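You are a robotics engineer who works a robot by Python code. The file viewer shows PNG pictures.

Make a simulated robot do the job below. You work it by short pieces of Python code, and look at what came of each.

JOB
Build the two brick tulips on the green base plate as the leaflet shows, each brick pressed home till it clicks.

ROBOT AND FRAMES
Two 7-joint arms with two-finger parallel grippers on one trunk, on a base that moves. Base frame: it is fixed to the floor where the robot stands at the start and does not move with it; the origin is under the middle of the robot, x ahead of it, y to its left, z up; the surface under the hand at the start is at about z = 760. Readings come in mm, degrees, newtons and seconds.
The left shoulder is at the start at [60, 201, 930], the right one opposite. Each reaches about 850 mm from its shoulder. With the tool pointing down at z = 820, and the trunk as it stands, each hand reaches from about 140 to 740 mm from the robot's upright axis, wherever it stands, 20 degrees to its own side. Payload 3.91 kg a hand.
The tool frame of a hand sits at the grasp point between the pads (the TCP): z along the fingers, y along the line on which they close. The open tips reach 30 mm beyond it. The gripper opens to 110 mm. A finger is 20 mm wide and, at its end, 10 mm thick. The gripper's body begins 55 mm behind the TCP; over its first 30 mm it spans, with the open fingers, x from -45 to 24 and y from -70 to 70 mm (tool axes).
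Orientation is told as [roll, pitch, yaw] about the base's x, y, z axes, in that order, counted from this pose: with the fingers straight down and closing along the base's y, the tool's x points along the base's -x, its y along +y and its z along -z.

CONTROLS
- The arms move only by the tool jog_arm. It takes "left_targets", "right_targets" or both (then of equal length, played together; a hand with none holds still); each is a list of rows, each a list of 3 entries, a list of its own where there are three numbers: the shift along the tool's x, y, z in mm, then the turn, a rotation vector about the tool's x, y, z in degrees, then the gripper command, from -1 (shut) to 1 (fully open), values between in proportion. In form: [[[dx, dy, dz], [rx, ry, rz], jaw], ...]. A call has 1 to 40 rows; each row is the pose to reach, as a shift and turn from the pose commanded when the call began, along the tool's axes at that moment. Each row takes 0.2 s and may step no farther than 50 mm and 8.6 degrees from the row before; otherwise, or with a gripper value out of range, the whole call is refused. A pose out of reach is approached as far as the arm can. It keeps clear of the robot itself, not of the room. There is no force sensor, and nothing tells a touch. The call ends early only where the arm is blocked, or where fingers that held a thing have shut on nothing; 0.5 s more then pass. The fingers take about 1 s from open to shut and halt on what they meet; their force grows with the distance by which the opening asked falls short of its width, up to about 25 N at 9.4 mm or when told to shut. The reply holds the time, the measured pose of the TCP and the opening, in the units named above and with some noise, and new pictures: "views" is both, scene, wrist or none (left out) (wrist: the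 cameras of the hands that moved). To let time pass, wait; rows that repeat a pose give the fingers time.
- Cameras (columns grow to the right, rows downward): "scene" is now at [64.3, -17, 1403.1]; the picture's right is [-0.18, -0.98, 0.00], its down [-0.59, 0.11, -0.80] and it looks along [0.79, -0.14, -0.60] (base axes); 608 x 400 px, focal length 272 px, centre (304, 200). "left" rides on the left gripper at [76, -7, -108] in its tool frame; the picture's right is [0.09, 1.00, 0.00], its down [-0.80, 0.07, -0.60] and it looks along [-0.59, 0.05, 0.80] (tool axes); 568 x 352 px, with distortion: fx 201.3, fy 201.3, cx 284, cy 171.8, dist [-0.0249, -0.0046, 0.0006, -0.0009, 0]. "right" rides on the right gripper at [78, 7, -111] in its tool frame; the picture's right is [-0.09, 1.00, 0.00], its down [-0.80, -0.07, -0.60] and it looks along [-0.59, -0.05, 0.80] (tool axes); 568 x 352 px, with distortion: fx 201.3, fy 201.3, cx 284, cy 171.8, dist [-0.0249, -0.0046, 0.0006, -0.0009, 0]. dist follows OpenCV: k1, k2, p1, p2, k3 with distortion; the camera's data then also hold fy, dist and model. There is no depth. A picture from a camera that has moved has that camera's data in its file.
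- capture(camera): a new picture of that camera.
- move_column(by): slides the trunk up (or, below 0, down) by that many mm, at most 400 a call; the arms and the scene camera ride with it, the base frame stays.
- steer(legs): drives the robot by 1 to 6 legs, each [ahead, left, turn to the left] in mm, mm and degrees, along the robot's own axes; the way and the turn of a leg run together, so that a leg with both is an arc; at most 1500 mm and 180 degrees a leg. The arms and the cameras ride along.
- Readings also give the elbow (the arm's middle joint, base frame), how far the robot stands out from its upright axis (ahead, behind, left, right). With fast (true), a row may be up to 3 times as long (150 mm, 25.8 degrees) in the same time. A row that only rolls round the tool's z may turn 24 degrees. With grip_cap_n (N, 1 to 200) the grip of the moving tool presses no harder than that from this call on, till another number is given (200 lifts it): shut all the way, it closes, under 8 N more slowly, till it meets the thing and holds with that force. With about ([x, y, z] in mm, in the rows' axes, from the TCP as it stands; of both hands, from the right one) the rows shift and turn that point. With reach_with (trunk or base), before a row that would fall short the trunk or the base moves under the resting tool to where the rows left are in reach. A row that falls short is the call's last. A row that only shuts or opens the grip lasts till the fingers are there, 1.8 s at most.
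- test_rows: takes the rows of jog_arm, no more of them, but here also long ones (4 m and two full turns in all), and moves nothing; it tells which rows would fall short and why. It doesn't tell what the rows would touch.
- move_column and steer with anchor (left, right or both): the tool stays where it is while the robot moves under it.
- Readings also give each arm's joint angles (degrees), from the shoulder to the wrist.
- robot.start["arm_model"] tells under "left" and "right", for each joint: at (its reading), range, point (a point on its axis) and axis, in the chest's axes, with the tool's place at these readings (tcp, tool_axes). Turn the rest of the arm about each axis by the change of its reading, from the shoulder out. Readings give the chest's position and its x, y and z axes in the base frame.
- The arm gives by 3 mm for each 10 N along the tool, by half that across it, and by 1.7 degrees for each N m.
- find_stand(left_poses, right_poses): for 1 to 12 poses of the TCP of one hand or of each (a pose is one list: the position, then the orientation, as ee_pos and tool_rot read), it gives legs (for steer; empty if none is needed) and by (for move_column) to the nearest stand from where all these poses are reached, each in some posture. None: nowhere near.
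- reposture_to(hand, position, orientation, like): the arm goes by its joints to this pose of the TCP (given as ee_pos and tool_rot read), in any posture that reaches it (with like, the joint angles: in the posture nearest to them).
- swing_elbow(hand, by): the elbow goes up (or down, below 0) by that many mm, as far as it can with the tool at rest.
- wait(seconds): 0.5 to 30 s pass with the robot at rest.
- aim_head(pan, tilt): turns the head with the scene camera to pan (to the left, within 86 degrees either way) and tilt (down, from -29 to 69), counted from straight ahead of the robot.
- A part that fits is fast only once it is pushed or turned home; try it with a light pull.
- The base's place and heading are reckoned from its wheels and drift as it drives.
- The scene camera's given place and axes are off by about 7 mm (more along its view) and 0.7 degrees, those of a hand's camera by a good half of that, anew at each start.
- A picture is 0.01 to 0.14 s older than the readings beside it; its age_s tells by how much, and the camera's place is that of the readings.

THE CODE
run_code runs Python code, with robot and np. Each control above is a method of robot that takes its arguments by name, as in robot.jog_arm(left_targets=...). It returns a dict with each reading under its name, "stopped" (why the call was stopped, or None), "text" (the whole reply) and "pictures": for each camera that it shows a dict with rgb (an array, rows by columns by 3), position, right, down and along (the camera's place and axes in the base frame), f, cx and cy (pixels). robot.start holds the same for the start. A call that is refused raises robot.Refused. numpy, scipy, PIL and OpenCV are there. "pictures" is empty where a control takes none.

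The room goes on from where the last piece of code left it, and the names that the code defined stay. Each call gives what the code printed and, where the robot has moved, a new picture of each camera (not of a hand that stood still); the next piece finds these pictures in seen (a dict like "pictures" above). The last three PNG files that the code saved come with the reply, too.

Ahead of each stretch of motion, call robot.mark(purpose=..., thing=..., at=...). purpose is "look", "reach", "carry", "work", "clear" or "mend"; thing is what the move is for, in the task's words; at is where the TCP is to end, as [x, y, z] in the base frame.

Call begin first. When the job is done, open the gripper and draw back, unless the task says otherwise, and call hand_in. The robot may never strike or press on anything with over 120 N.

Request:
begin()

```text
The code runs in /workdir/runs/start0.
t: 0.0
left_ee_pos: [415.4, 159.3, 1012.9]
left_tool_rot: [0.0, 0.1, 0.0]
left_gripper_width: 109.9
left_joint angles: [-20.3, 13.2, 1.2, 90.3, -19.0, 84.5, 24.7]
left_elbow: [130.8, 285.3, 1247.8]
right_ee_pos: [417.6, -153.0, 993.8]
right_tool_rot: [0.1, 0.1, 0.0]
right_gripper_width: 110.2
right_joint angles: [-19.0, 14.3, 2.5, 92.6, -19.5, 81.3, 25.9]
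right_elbow: [140.1, -290.1, 1245.4]
trunk travel left (down, up): [-374.0, 216.0]
robot x, y, heading: [-2.5, 2.2, 0.3]
stands out: [468.0, 287.0, 361.0, 360.0]
chest position: [0.5, 0.1, 930.8]
chest axes: [[1.0, 0.0, -0.0015], [0.0, 1.0, 0.0], [0.0015, 0.0, 1.0]]
head pan, tilt: [-10.4, 36.6]
at 0 s; pictures: scene, right, left
```

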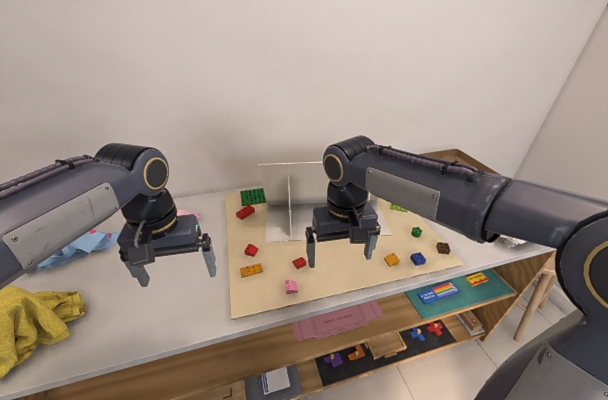

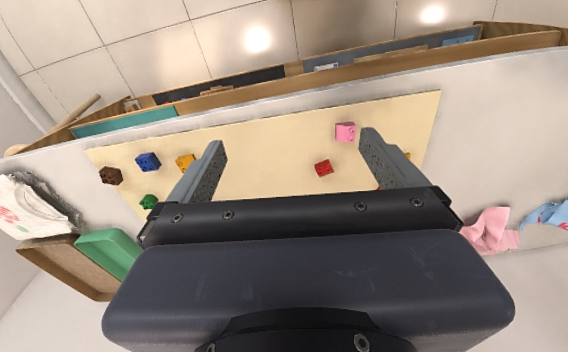

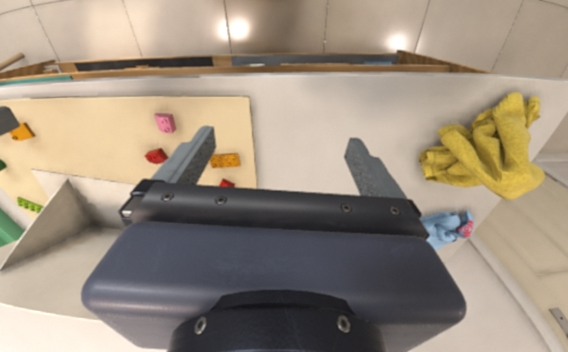

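```python
from PIL import Image
import cv2
print(robot.start.keys())
print(robot.start['text'])
p=robot.start['pictures']
for k in p:
    print(k,{a:b for a,b in p[k].items() if a!='rgb'})
def up(pic,name,box=None,s=3):
    im=Image.fromarray(np.asarray(pic['rgb']).astype(np.uint8))
    if box: im=im.crop(box)
    im=im.resize((im.width*s,im.height*s),Image.LANCZOS)
    im.save(name)
up(p['scene'],'a.png',(200,130,500,340),5)
print(robot.start['arm_model'])
```

```text
dict_keys(['stopped', 'text', 't', 'left_ee_pos', 'left_tool_rot', 'left_gripper_width', 'left_joint angles', 'left_elbow', 'right_ee_pos', 'right_tool_rot', 'right_gripper_width', 'right_joint angles', 'right_elbow', 'trunk travel left (down, up)', 'robot x, y, heading', 'stands out', 'chest position', 'chest axes', 'head pan, tilt', 'pictures', 'arm_model'])
t: 0.0
left_ee_pos: [415.4, 159.3, 1012.9]
left_tool_rot: [0.0, 0.1, 0.0]
left_gripper_width: 109.9
left_joint angles: [-20.3, 13.2, 1.2, 90.3, -19.0, 84.5, 24.7]
left_elbow: [130.8, 285.3, 1247.8]
right_ee_pos: [417.6, -153.0, 993.8]
right_tool_rot: [0.1, 0.1, 0.0]
right_gripper_width: 110.2
right_joint angles: [-19.0, 14.3, 2.5, 92.6, -19.5, 81.3, 25.9]
right_elbow: [140.1, -290.1, 1245.4]
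trunk travel left (down, up): [-374.0, 216.0]
robot x, y, heading: [-2.5, 2.2, 0.3]
stands out: [468.0, 287.0, 361.0, 360.0]
chest position: [0.5, 0.1, 930.8]
chest axes: [[1.0, 0.0, -0.0015], [0.0, 1.0, 0.0], [0.0015, 0.0, 1.0]]
head pan, tilt: [-10.4, 36.6]
scene {'position': array([  64.3,  -17. , 1403.1]), 'right': array([-1.805e-01, -9.836e-01,  3.000e-04]), 'down': array([-0.5878,  0.1077, -0.8018]), 'along': array([ 0.7886, -0.1449, -0.5976]), 'f': 271.5, 'cx': 304.0, 'cy': 200.0, 'age_s': 0.02}
right {'position': array([ 339.2, -145.3, 1105. ]), 'right': array([ 8.710e-02,  9.962e-01, -8.000e-04]), 'down': array([ 0.8025, -0.0697,  0.5926]), 'along': array([ 0.5902, -0.0522, -0.8055]), 'f': 201.3, 'cx': 284.0, 'cy': 171.8, 'fy': 201.3, 'dist': array([-0.0249, -0.0046,  0.0006, -0.0009,  0.    ]), 'model': 'radial', 'age_s': 0.037}
left {'position': array([ 340.3,  154.2, 1121.9]), 'right': array([-8.95e-02,  9.96e-01, -9.00e-04]), 'down': array([0.8019, 0.0726, 0.5931]), 'along': array([ 0.5908,  0.0524, -0.8051]), 'f': 201.3, 'cx': 284.0, 'cy': 171.8, 'fy': 201.3, 'dist': array([-0.0249, -0.0046,  0.0006, -0.0009,  0.    ]), 'model': 'radial', 'age_s': 0.026}
{'left': {'at': [-20.28, 13.15, 1.24, 90.31, -18.99, 84.45, 24.67], 'range': [[-129.0, 129.0], [-84.0, 118.0], [-147.0, 147.0], [2.0, 152.0], [-164.0, 164.0], [-115.0, 115.0], [-172.0, 172.0]], 'point': [[58.8, 146.2, -150.9], [58.6, 201.4, 0.3], [80.1, 227.7, 95.8], [130.2, 289.2, 318.7], [220.6, 247.7, 309.3], [412.5, 159.6, 289.2], [412.6, 159.6, 219.2]], 'axis': [[-0.0014, 0.3429, 0.9394], [0.3472, 0.8811, -0.3211], [-0.212, -0.2598, -0.9421], [0.3668, 0.8724, -0.3231], [-0.9047, 0.4155, 0.0947], [0.4174, 0.9087, 0.0008], [-0.0021, 0.0001, 1.0]], 'slides': [False, False, False, False, False, False, False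], 'tcp': [412.9, 159.6, 84.2], 'tool_axes': [[-1.0, 0.0001, -0.0021], [0.0001, 1.0, -0.0001], [0.0021, -0.0001, -1.0]]}, 'right': {'at': [-18.98, 14.32, 2.55, 92.56, -19.49, 81.26, 25.86], 'range': [[-129.0, 129.0], [-84.0, 118.0], [-147.0, 147.0], [2.0, 152.0], [-164.0, 164.0], [-115.0, 115.0], [-172.0, 172.0]], 'point': [[58.8, -146.2, -150.9], [58.6, -201.4, 0.3], [82.2, -227.4, 95.4], [137.1, -288.2, 317.4], [226.0, -245.1, 302.4], [414.8, -153.7, 270.6], [414.9, -153.7, 200.6]], 'axis': [[0.0014, 0.3429, -0.9394], [-0.3258, 0.8883, 0.3238], [0.2324, -0.2567, 0.9381], [-0.3662, 0.8705, 0.3289], [0.8898, 0.431, -0.1501], [-0.4361, 0.8999, -0.001], [0.0021, -0.0001, -1.0]], 'slides': [False, False, False, False, False, False, False], 'tcp': [415.2, -153.7, 65.6], 'tool_axes': [[-1.0, 0.0001, -0.0021], [0.0001, 1.0, -0.0001], [0.0021, -0.0001, -1.0]]}}
at 0 s; pictures: a.png
```

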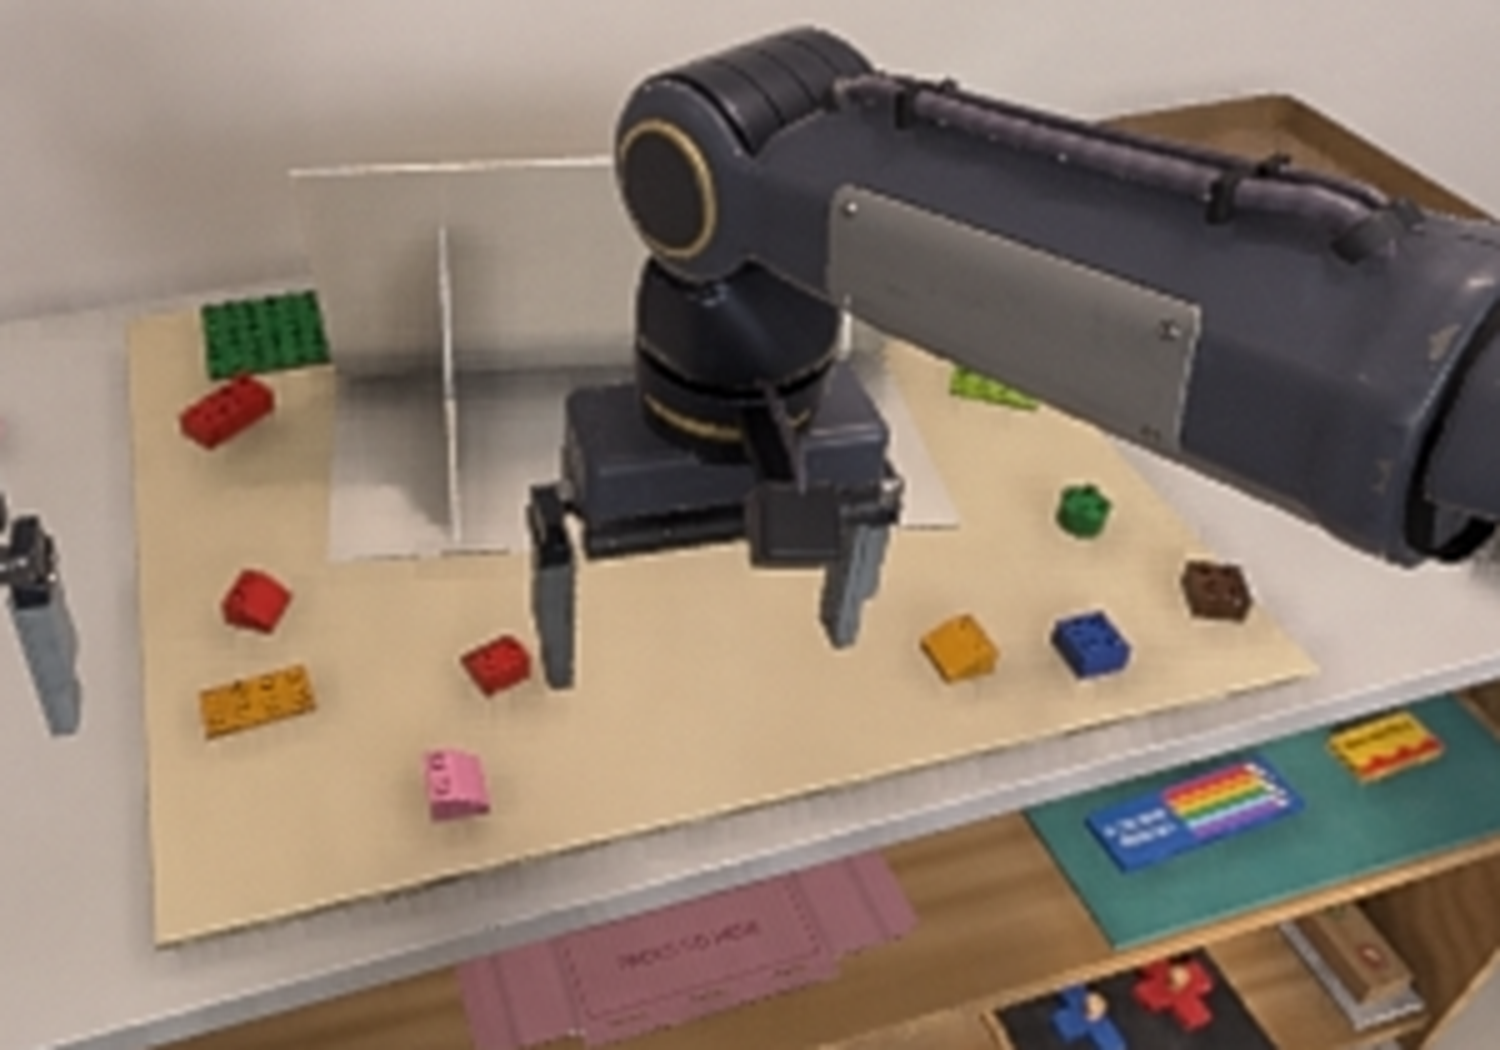

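```python
def ray(pic,u,v):
    f=pic['f'];fy=pic.get('fy',f)
    x=(u-pic['cx'])/f;y=(v-pic['cy'])/fy
    if 'dist' in pic and pic['dist'] is not None:
        K=np.array([[f,0,pic['cx']],[0,fy,pic['cy']],[0,0,1.]])
        q=cv2.undistortPoints(np.array([[[u,v]]],float),K,np.array(pic['dist'],float))[0,0]
        x,y=q
    d=np.array(pic['right'])*x+np.array(pic['down'])*y+np.array(pic['along'])
    return np.array(pic['position'],float),d/np.linalg.norm(d)
def onz(pic,u,v,z=760):
    o,d=ray(pic,u,v); return o+d*(z-o[2])/d[2]
def proj(pic,P):
    P=np.atleast_2d(np.array(P,float))-np.array(pic['position'])
    R=np.array([pic['right'],pic['down'],pic['along']])
    c=P@R.T
    f=pic['f'];fy=pic.get('fy',f)
    K=np.array([[f,0,pic['cx']],[0,fy,pic['cy']],[0,0,1.]])
    d=np.array(pic['dist'],float) if pic.get('dist') is not None else np.zeros(5)
    return cv2.projectPoints(c,np.zeros(3),np.zeros(3),K,d)[0][:,0]
S=p['scene']
for n,(u,v) in dict(matFL=(157,945),matBL=(128,320),matFR=(1320,668),plate=(265,335),standL=(330,560),standR=(958,525),standBL=(335,375),tabBL=(0,320),pink=(455,785)).items():
    print(n,onz(S,200+u/5,130+v/5).round())
up(p['left'],'b.png',(0,60,284,352),4)
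up(p['right'],'c.png',(0,60,568,352),3)
up(p['scene'],'a.png',None,3)
```

```text
matFL [457.  95. 760.]
matBL [1011.  135.  760.]
matFR [ 510. -590.  760.]
plate [970.  25. 760.]
standL [709.  -9. 760.]
standR [ 665. -428.  760.]
standBL [907. -26. 760.]
tabBL [1030.  237.  760.]
pink [523. -65. 760.]
at 0 s; pictures: b.png, c.png, a.png
```

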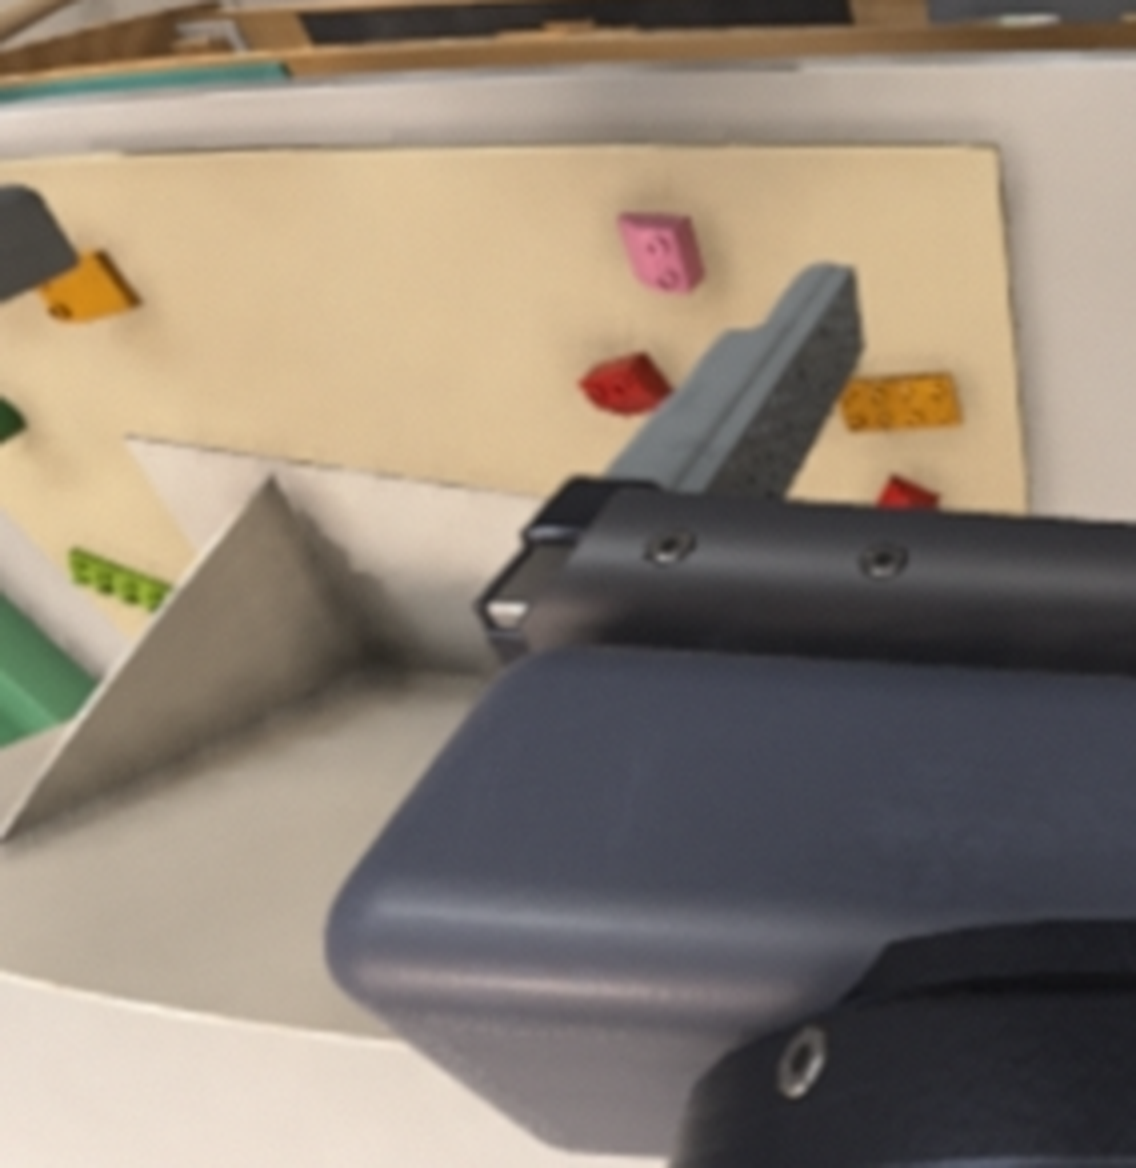

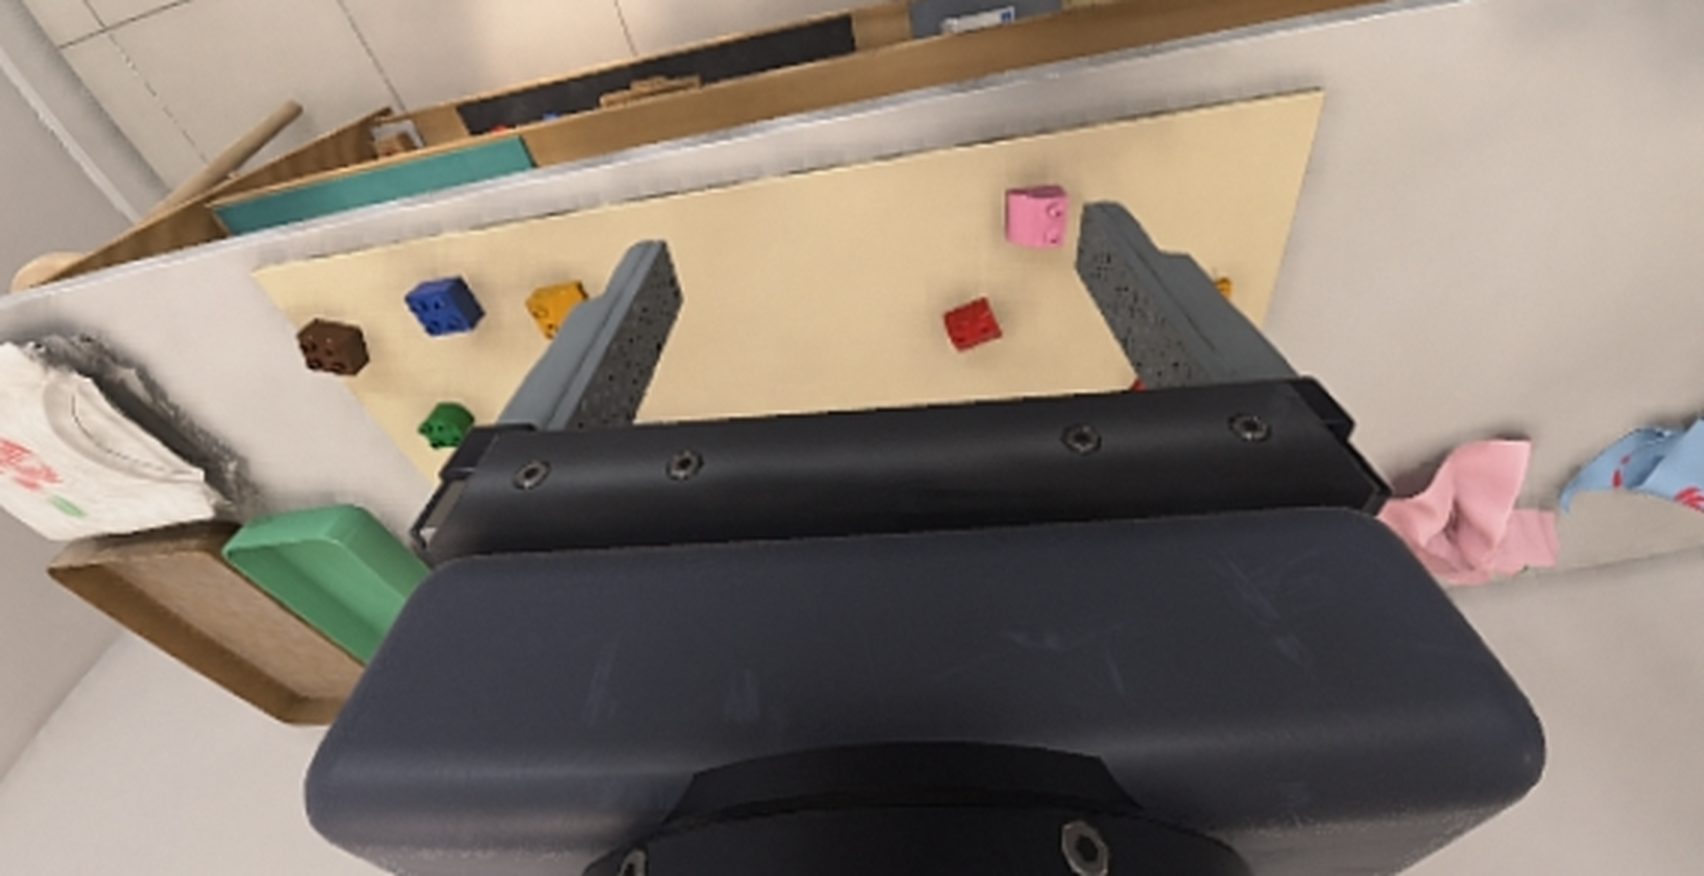

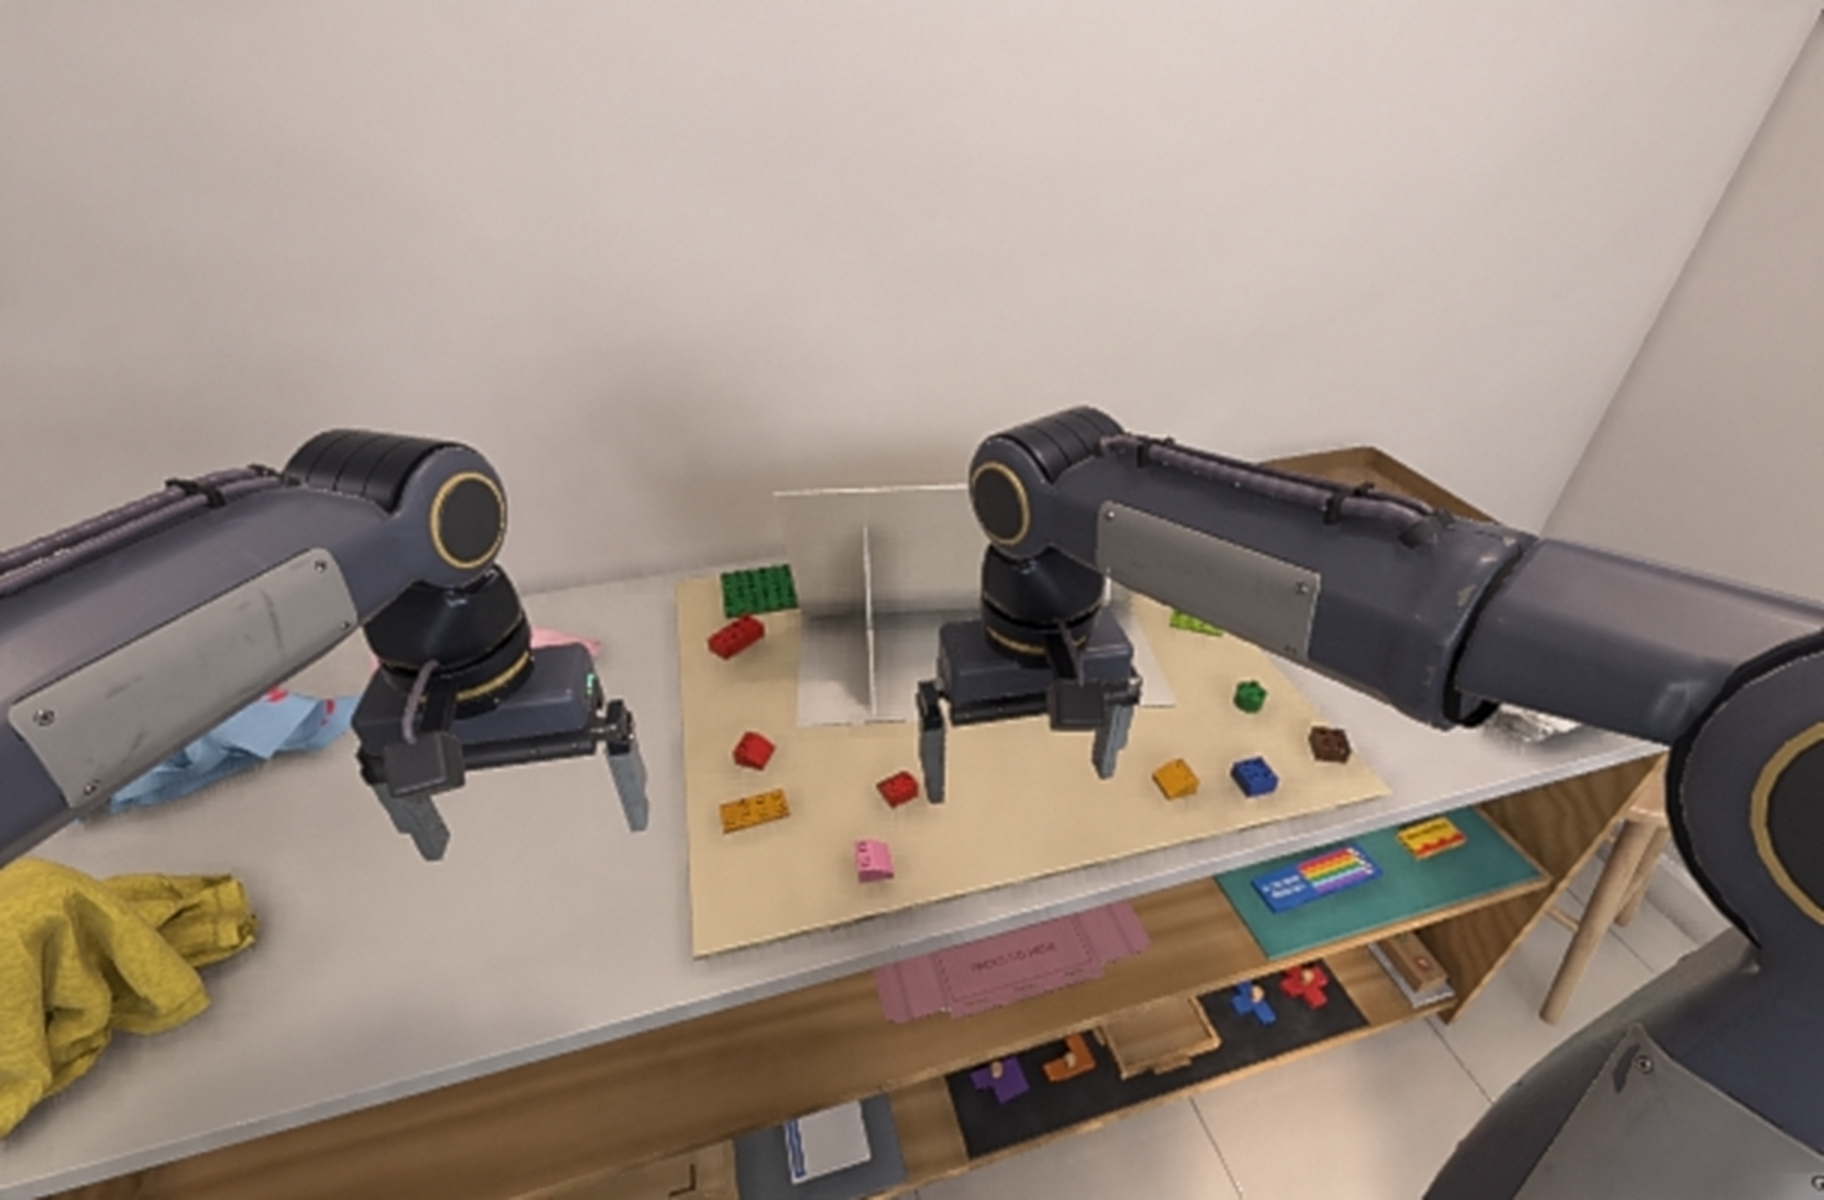

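```python
L=p['left'];Rr=p['right']
def tri(*obs):
    A=np.zeros((3,3));b=np.zeros(3)
    rs=[ray(*o) for o in obs]
    for o,d in rs:
        M=np.eye(3)-np.outer(d,d);A+=M;b+=M@o
    X=np.linalg.solve(A,b)
    return X,[round(float(np.linalg.norm(np.cross(X-o,d))),1) for o,d in rs]
o,d1=ray(S,200+292/5,130+173/5);_,d2=ray(S,200+610/5,130+158/5)
n=np.cross(d1,d2)
for uv in [(0,302.5),(50,315.5),(100,321)]:
    o2,d=ray(L,*uv); print((o2+d*((o-o2)@n)/(d@n)).round())
print('matFL',tri((S,200+157/5,130+945/5),(L,998/4,60+147/4),(Rr,1323/3,60+90/3)))
print('matFR',tri((S,200+1320/5,130+668/5),(Rr,250/3,60+272/3)))
print('standFR',tri((S,200+958/5,130+525/5),(L,125/4,60+437/4)))
print('pink',tri((S,200+455/5,130+785/5),(L,660/4,60+252/4),(Rr,1036/3,60+217/3)))
print('rib base',onz(L,370/4,60+660/4),onz(L,272/4,60+478/4))
```

```text
[ 764. -321. 1003.]
[ 760. -208. 1011.]
[ 774. -128. 1007.]
matFL (array([445.27814002,  99.01254154, 771.71824566]), [7.3, 5.3, 3.3])
matFR (array([ 519.02543589, -603.13818921,  738.23345409]), [5.9, 5.9])
standFR (array([ 665.07891346, -430.818109  ,  752.02060102]), [5.4, 5.4])
pink (array([504.6458803 , -54.76355292, 777.53358064]), [9.4, 5.2, 4.8])
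rib base [ 844.37992572 -353.38889042  760.        ] [ 674.61482593 -333.2820187   760.        ]
at 0 s; pictures: none, as the robot has not moved
```

```python
for kw in [dict(left_poses=[[970,25,800,0,0,0]]),dict(left_poses=[[880,50,800,0,0,0]]),dict(left_poses=[[820,50,800,0,0,0]]),dict(right_poses=[[800,-220,1060,0,0,180]]),dict(right_poses=[[760,-220,1060,0,0,180]]),dict(right_poses=[[860,-220,1060,0,0,180]])]:
    try:
        r=robot.find_stand(**kw);print(kw,r['text'])
    except Exception as e: print(kw,e)
ims=[np.asarray(robot.capture(camera='scene')['pictures']['scene']['rgb']).astype(float) for i in range(6)]
Sm=dict(S);Sm['rgb']=np.mean(ims,0)
up(Sm,'a.png',(220,150,330,250),12)
up(Sm,'b.png',(360,180,470,280),12)
```

```text
{'left_poses': [[970, 25, 800, 0, 0, 0]]} legs: [[150.0, 0.0, 0.0], [0.0, 0.0, -60.0]]
by: 100.0
{'left_poses': [[880, 50, 800, 0, 0, 0]]} legs: [[150.0, 0.0, 0.0], [0.0, 0.0, -60.0]]
by: 100.0
{'left_poses': [[820, 50, 800, 0, 0, 0]]} legs: [[150.0, -75.0, 0.0], [0.0, 0.0, -30.0]]
by: 100.0
{'right_poses': [[800, -220, 1060, 0, 0, 180]]} legs: [[150.0, 0.0, 0.0], [0.0, 0.0, 30.0]]
by: 200.0
{'right_poses': [[760, -220, 1060, 0, 0, 180]]} legs: [[150.0, 0.0, 0.0], [0.0, 0.0, 15.0]]
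by: 200.0
{'right_poses': [[860, -220, 1060, 0, 0, 180]]} legs: [[150.0, -150.0, 0.0], [0.0, 0.0, 60.0]]
by: 200.0
at 0 s; pictures: scene, a.png, b.png
```

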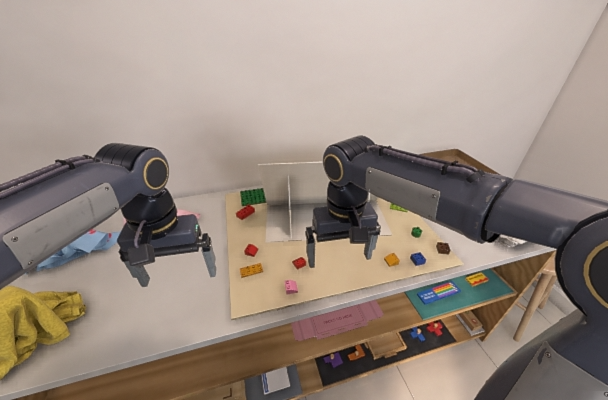

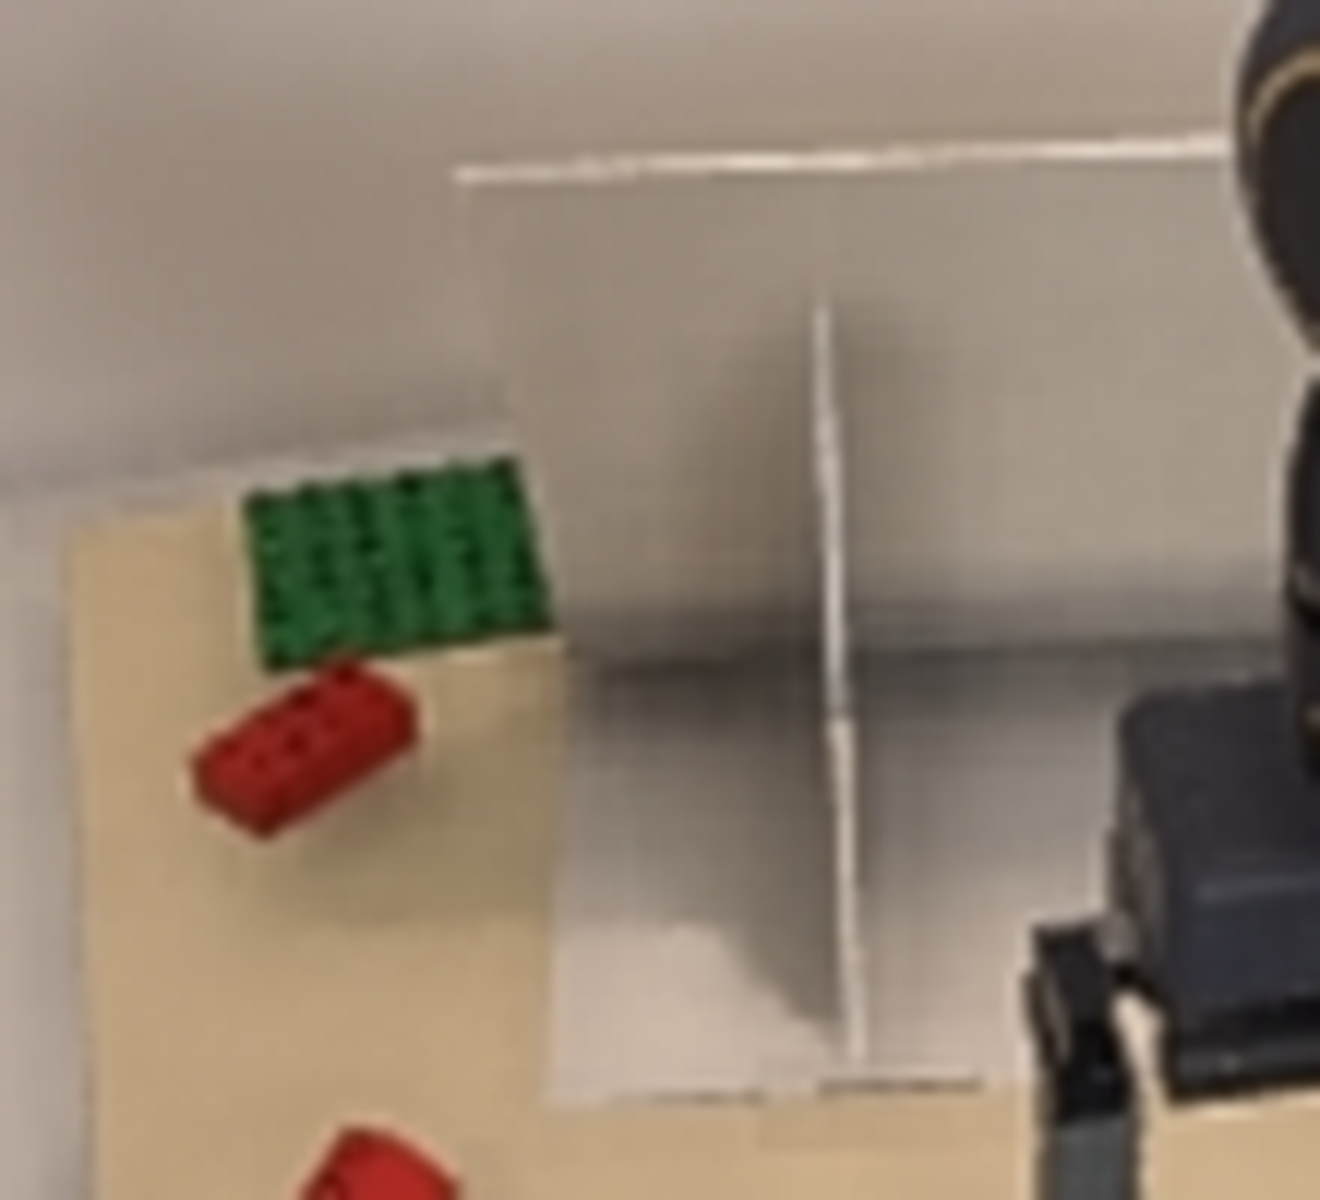

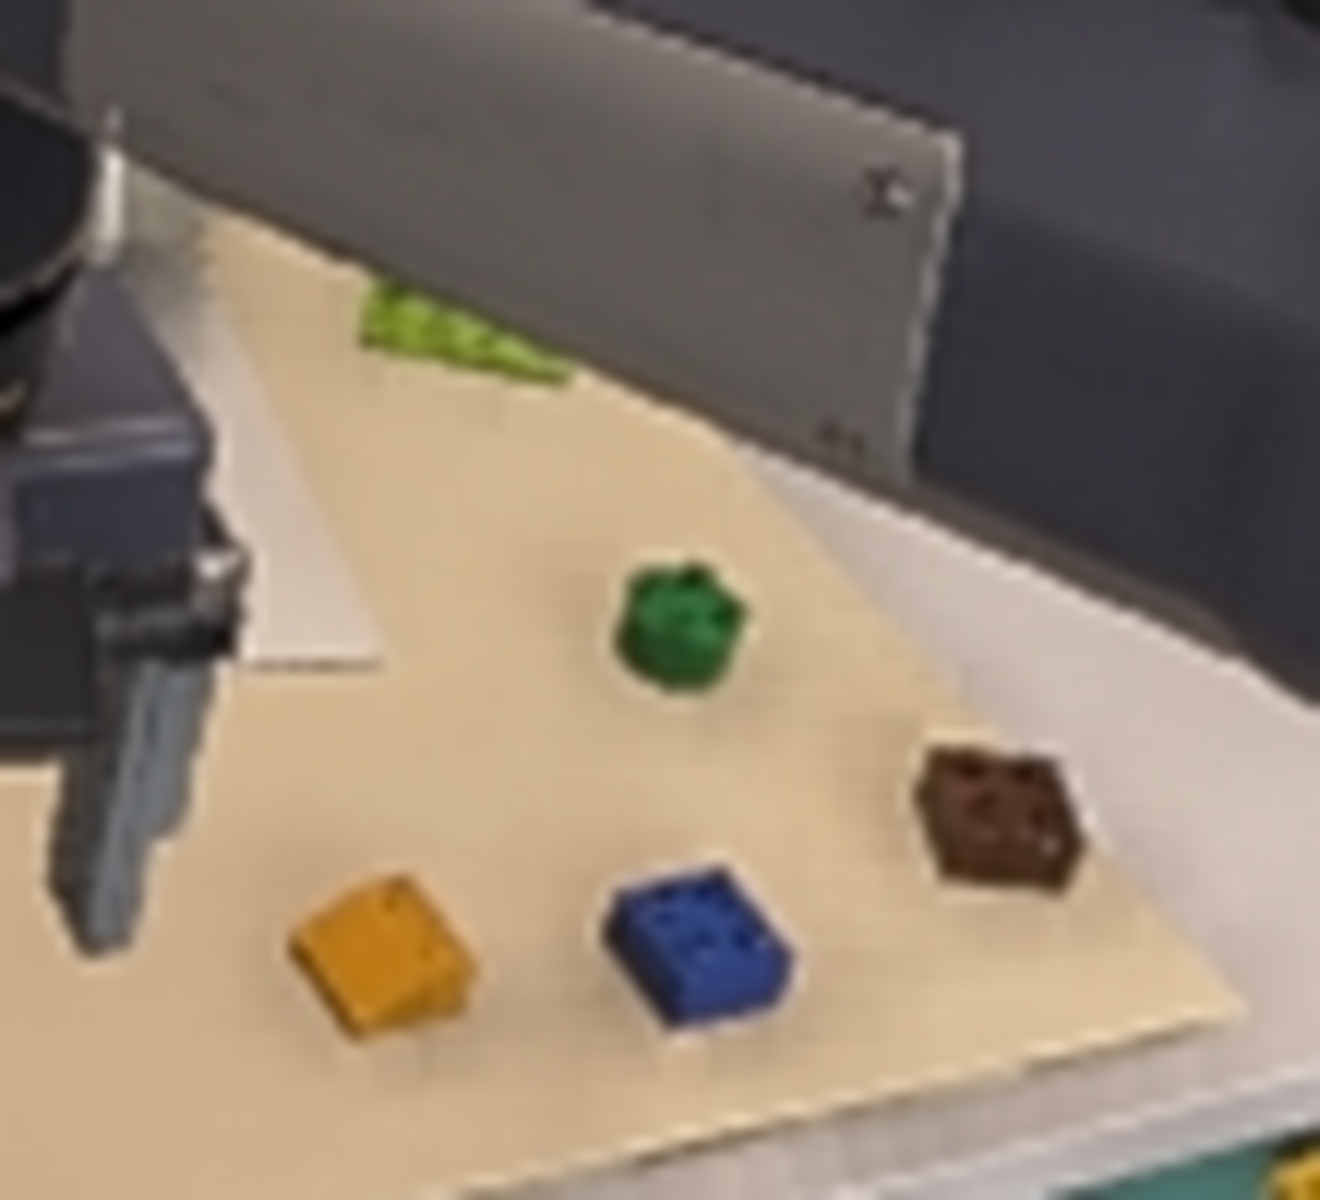

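```python
robot.mark(purpose='look',thing='floor between the base and the shelf',at=[417.6,-153,993.8])
r=robot.aim_head(pan=0,tilt=69)
print(r['text'])
S2=r['pictures']['scene']
up(S2,'a.png',None,3)
```

```text
t: 1.4
left_ee_pos: [415.5, 159.5, 1013.3]
left_tool_rot: [0.0, 0.1, 0.0]
left_gripper_width: 109.9
left_joint angles: [-20.3, 13.2, 1.2, 90.2, -19.0, 84.6, 24.6]
left_elbow: [130.8, 285.3, 1247.8]
right_ee_pos: [417.7, -152.8, 994.2]
right_tool_rot: [0.1, 0.1, 0.0]
right_gripper_width: 110.2
right_joint angles: [-19.0, 14.4, 2.6, 92.5, -19.5, 81.4, 25.9]
right_elbow: [140.1, -290.1, 1245.4]
trunk travel left (down, up): [-374.0, 216.0]
robot x, y, heading: [-2.5, 2.2, 0.3]
stands out: [469.0, 287.0, 361.0, 360.0]
chest position: [0.5, 0.1, 930.8]
chest axes: [[1.0, 0.0, -0.0015], [0.0, 1.0, 0.0], [0.0015, 0.0, 1.0]]
head pan, tilt: [0.0, 68.7]
at 1 s; pictures: scene, a.png
```

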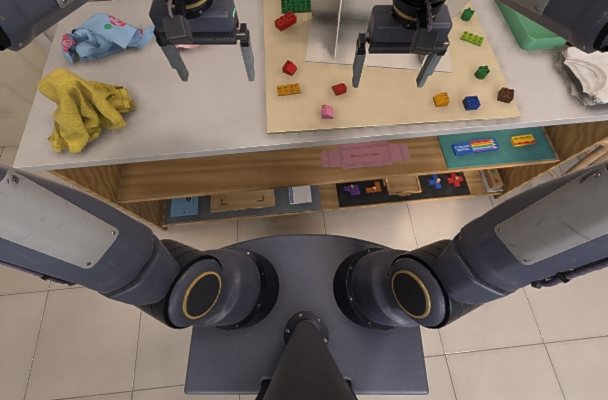

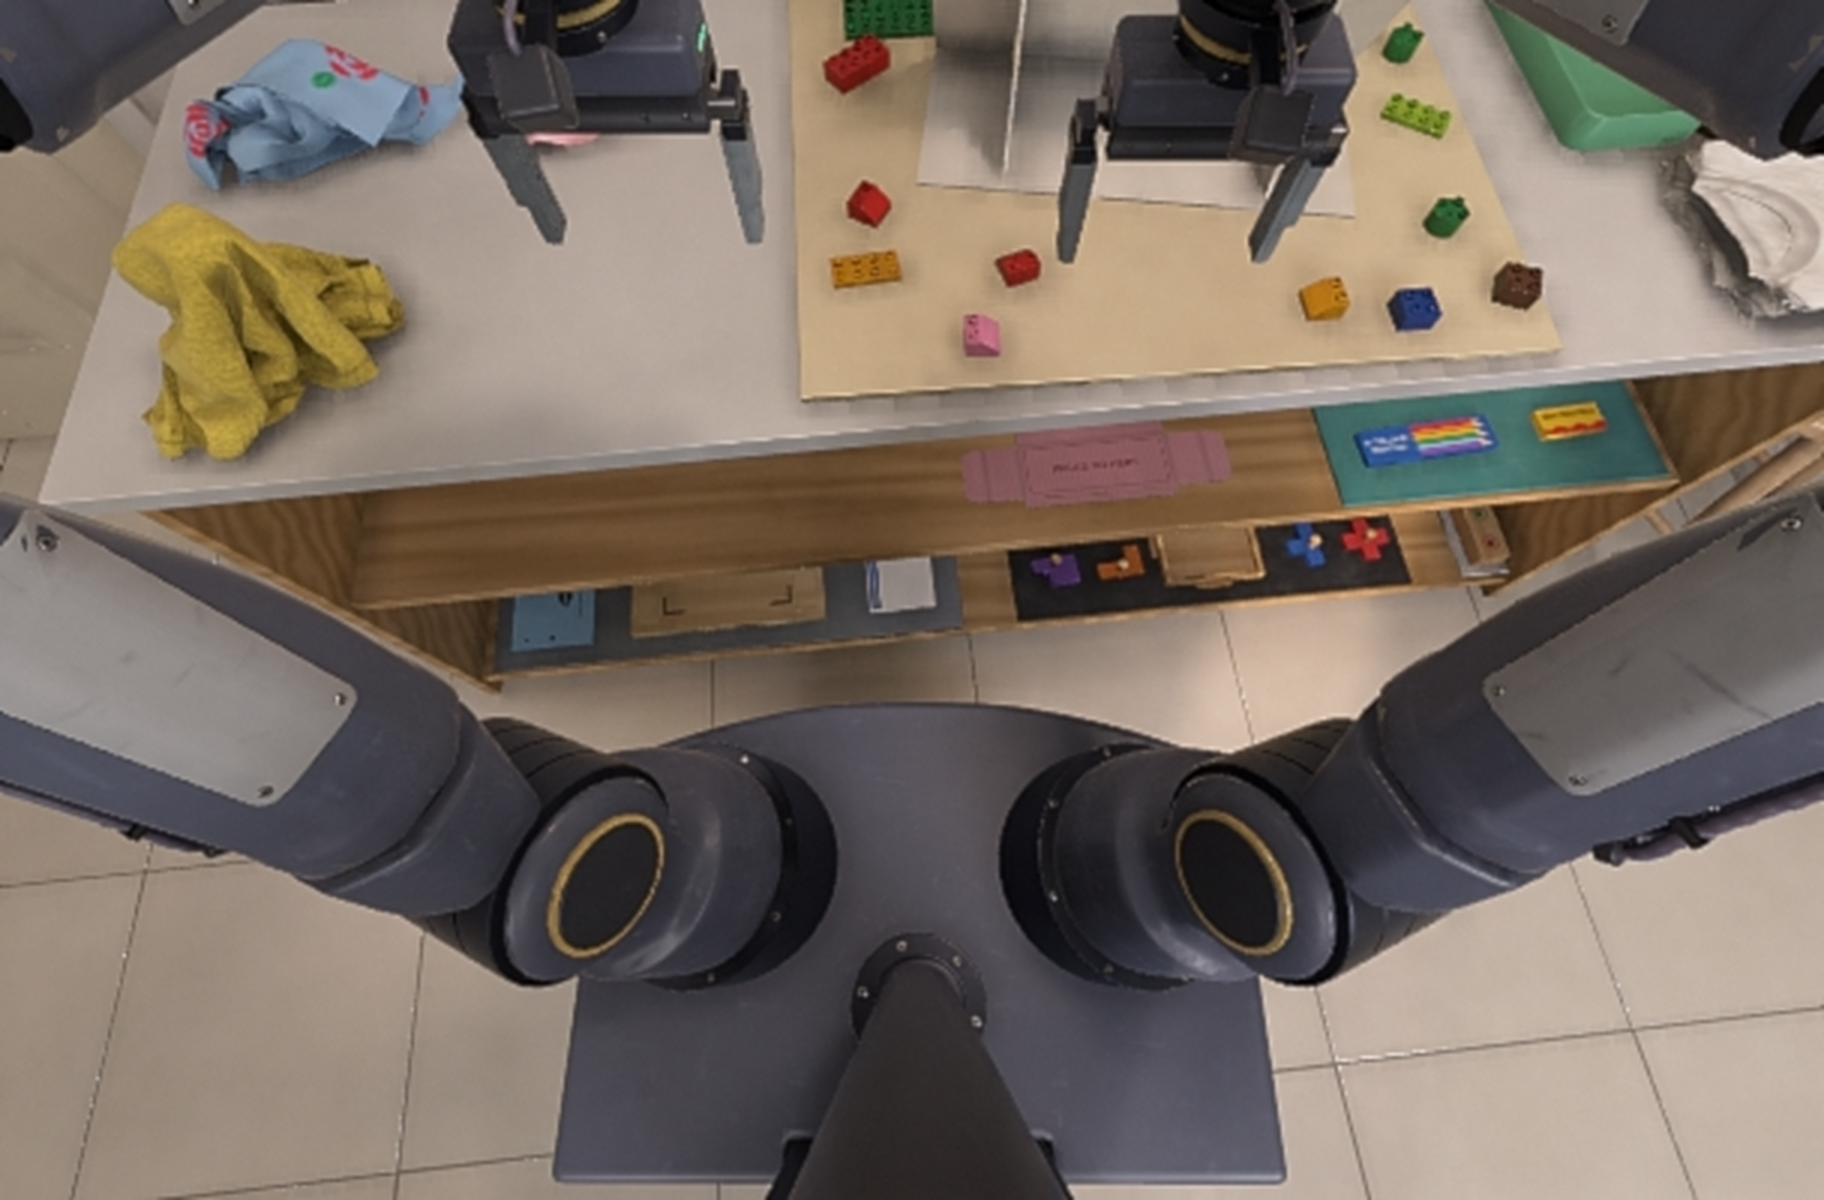

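```python
print(S2['position'])
for n,(u,v,z) in dict(edgeL=(42,500,760),edgeM=(900,424,760),edgeR=(1800,348,760),floorL=(500,690,0),floorR=(1487,595,0),chestF=(912,703,780),chestBL=(556,1180,780),chestBR=(1283,1180,780),chestL=(578,980,780),chestFL=(660,748,780),matFL=(802,398,760),matFR=(1560,348,760),stL=(918,183,760),stR=(1354,216,760),plateFL=(843,38,760),
  red24=(857,62,772),redslope=(868,202,772),or24=(866,268,766),red22=(1018,266,766),pink=(981,335,772),orslope=(1324,298,772),blue=(1414,308,772),brown=(1518,284,772),g1=(1445,216,772),g2=(1403,43,772),lime=(1416,115,766)).items():
    print(n,onz(S2,u/3,v/3,z).round())
ims=[np.asarray(robot.capture(camera='scene')['pictures']['scene']['rgb']).astype(float) for i in range(6)]
S2m=dict(S2);S2m['rgb']=np.mean(ims,0)
up(S2m,'a.png',(260,0,370,130),10)
up(S2m,'b.png',(420,0,530,130),10)
```

```text
[  31.1    0.  1359.2]
edgeL [353. 721. 760.]
edgeM [427.  10. 760.]
edgeR [ 507. -797.  760.]
floorL [394. 707.   0.]
floorR [  569. -1032.    -0.]
chestF [176.   0. 780.]
chestBL [-116.  213.  780.]
chestBR [-116. -222.  780.]
chestL [ -7. 216. 780.]
chestFL [143. 180. 780.]
matFL [453.  96. 760.]
matFR [ 507. -581.  760.]
stL [705.  -6. 760.]
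stR [ 662. -427.  760.]
plateFL [914.  74. 760.]
red24 [860.  57. 772.]
redslope [667.  42. 772.]
or24 [592.  43. 766.]
red22 [595. -99. 766.]
pink [511. -61. 772.]
orslope [ 552. -372.  772.]
blue [ 541. -451.  772.]
brown [ 568. -552.  772.]
g1 [ 650. -505.  772.]
g2 [ 889. -517.  772.]
lime [ 791. -512.  766.]
at 1 s; pictures: a.png, b.png
```

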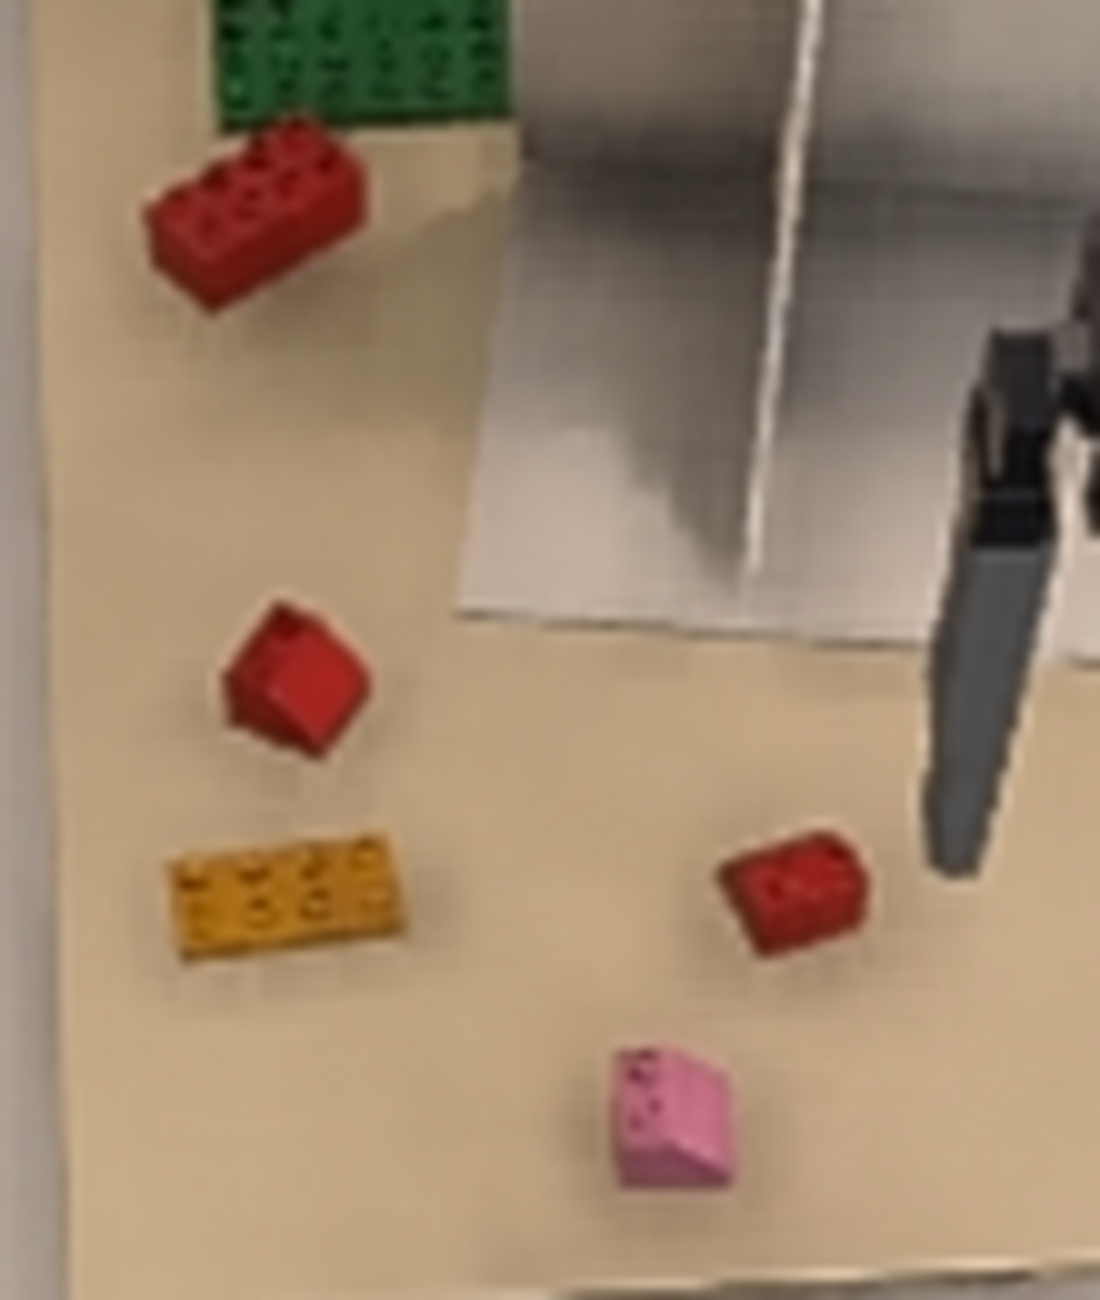

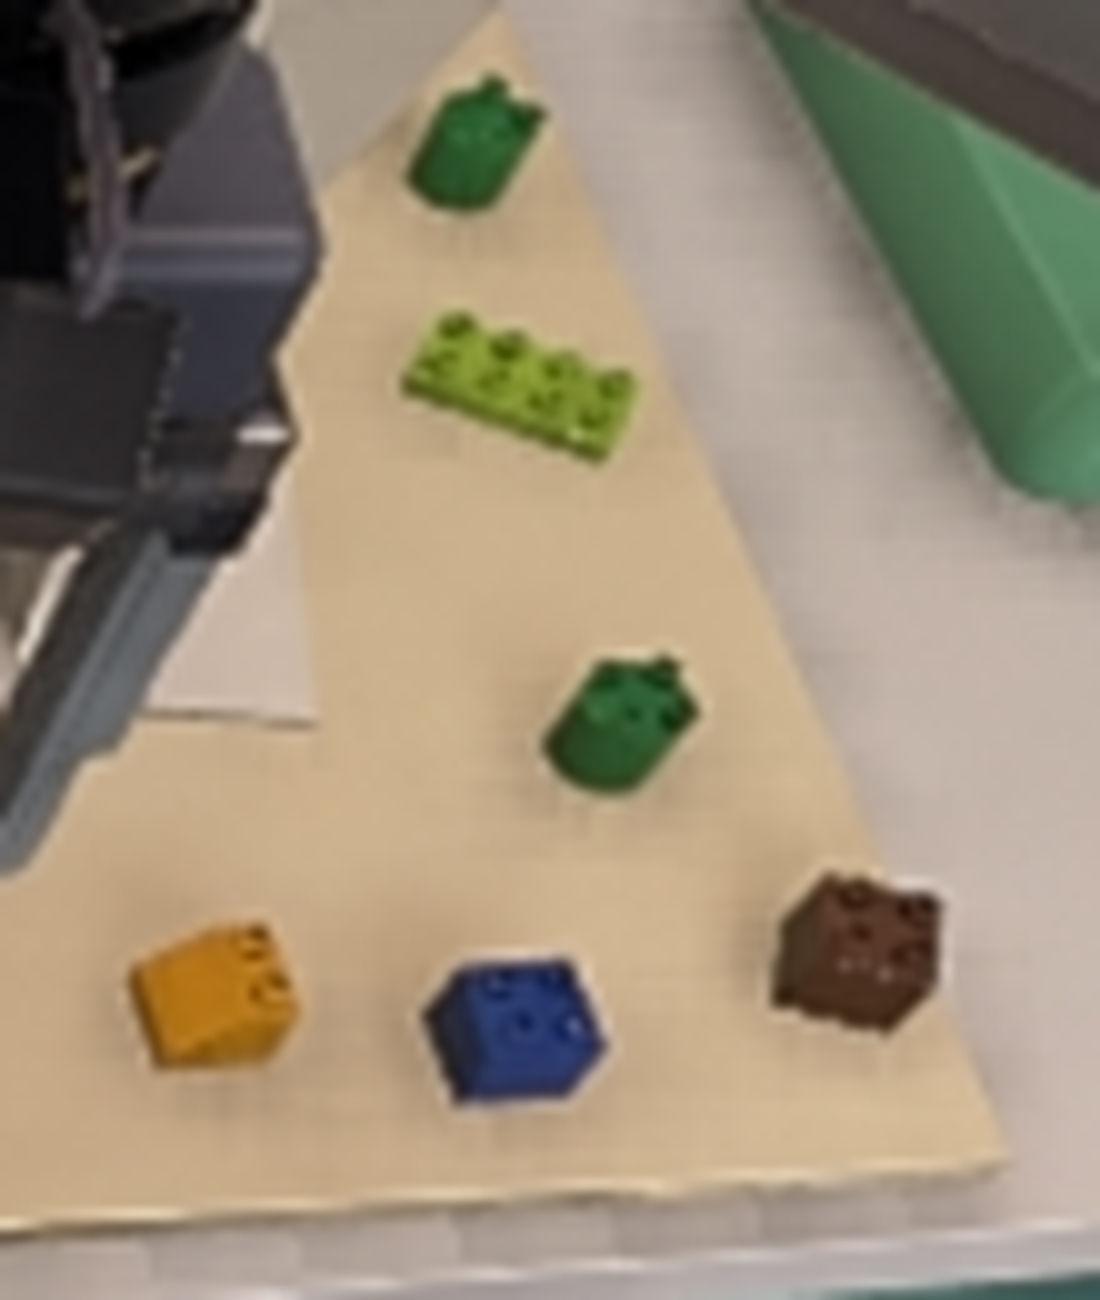

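```python
for y in range(-700,701,100):
  out=[]
  for u in (960,990,1010,1030,1060):
    x=(u-y*np.sin(np.radians(5.5)))/np.cos(np.radians(5.5))
    r=robot.find_stand(left_poses=[[x,y,950,0,0,0]])
    out.append((r.get('legs'),r.get('by')))
  print(y,out)
```

```text
-700 [([[225.0, -750.0, 0.0], [0.0, 0.0, -60.0]], 200.0), (None, None), (None, None), (None, None), (None, None)]
-600 [([[225.0, -750.0, 0.0], [0.0, 0.0, -60.0]], 200.0), (None, None), (None, None), (None, None), (None, None)]
-500 [(None, None), (None, None), (None, None), (None, None), (None, None)]
-400 [(None, None), (None, None), (None, None), (None, None), (None, None)]
-300 [(None, None), (None, None), (None, None), (None, None), (None, None)]
-200 [(None, None), (None, None), (None, None), (None, None), (None, None)]
-100 [(None, None), (None, None), (None, None), (None, None), (None, None)]
0 [([[150.0, 0.0, 0.0], [0.0, 0.0, -60.0]], 200.0), (None, None), (None, None), (None, None), (None, None)]
100 [([[150.0, 0.0, 0.0], [0.0, 0.0, -60.0]], 200.0), (None, None), (None, None), (None, None), (None, None)]
200 [([[150.0, 0.0, 0.0], [0.0, 0.0, -60.0]], 200.0), (None, None), (None, None), (None, None), (None, None)]
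300 [(None, None), (None, None), (None, None), (None, None), (None, None)]
400 [(None, None), (None, None), (None, None), (None, None), (None, None)]
500 [(None, None), (None, None), (None, None), (None, None), (None, None)]
600 [([[450.0, 1050.0, 0.0], [0.0, 0.0, -90.0]], 0.0), ([[450.0, 1050.0, 0.0], [0.0, 0.0, -90.0]], 100.0), ([[450.0, 1050.0, 0.0], [0.0, 0.0, -90.0]], 100.0), ([[450.0, 1050.0, 0.0], [0.0, 0.0, -90.0]], 100.0), ([[450.0, 1050.0, 0.0], [0.0, 0.0, -90.0]], 200.0)]
700 [([[450.0, 1050.0, 0.0], [0.0, 0.0, -60.0]], 0.0), ([[450.0, 1050.0, 0.0], [0.0, 0.0, -60.0]], 100.0), ([[450.0, 1050.0, 0.0], [0.0, 0.0, -60.0]], 100.0), ([[450.0, 1050.0, 0.0], [0.0, 0.0, -60.0]], 100.0), ([[450.0, 1050.0, 0.0], [0.0, 0.0, -60.0]], 200.0)]
at 1 s; pictures: scene
```

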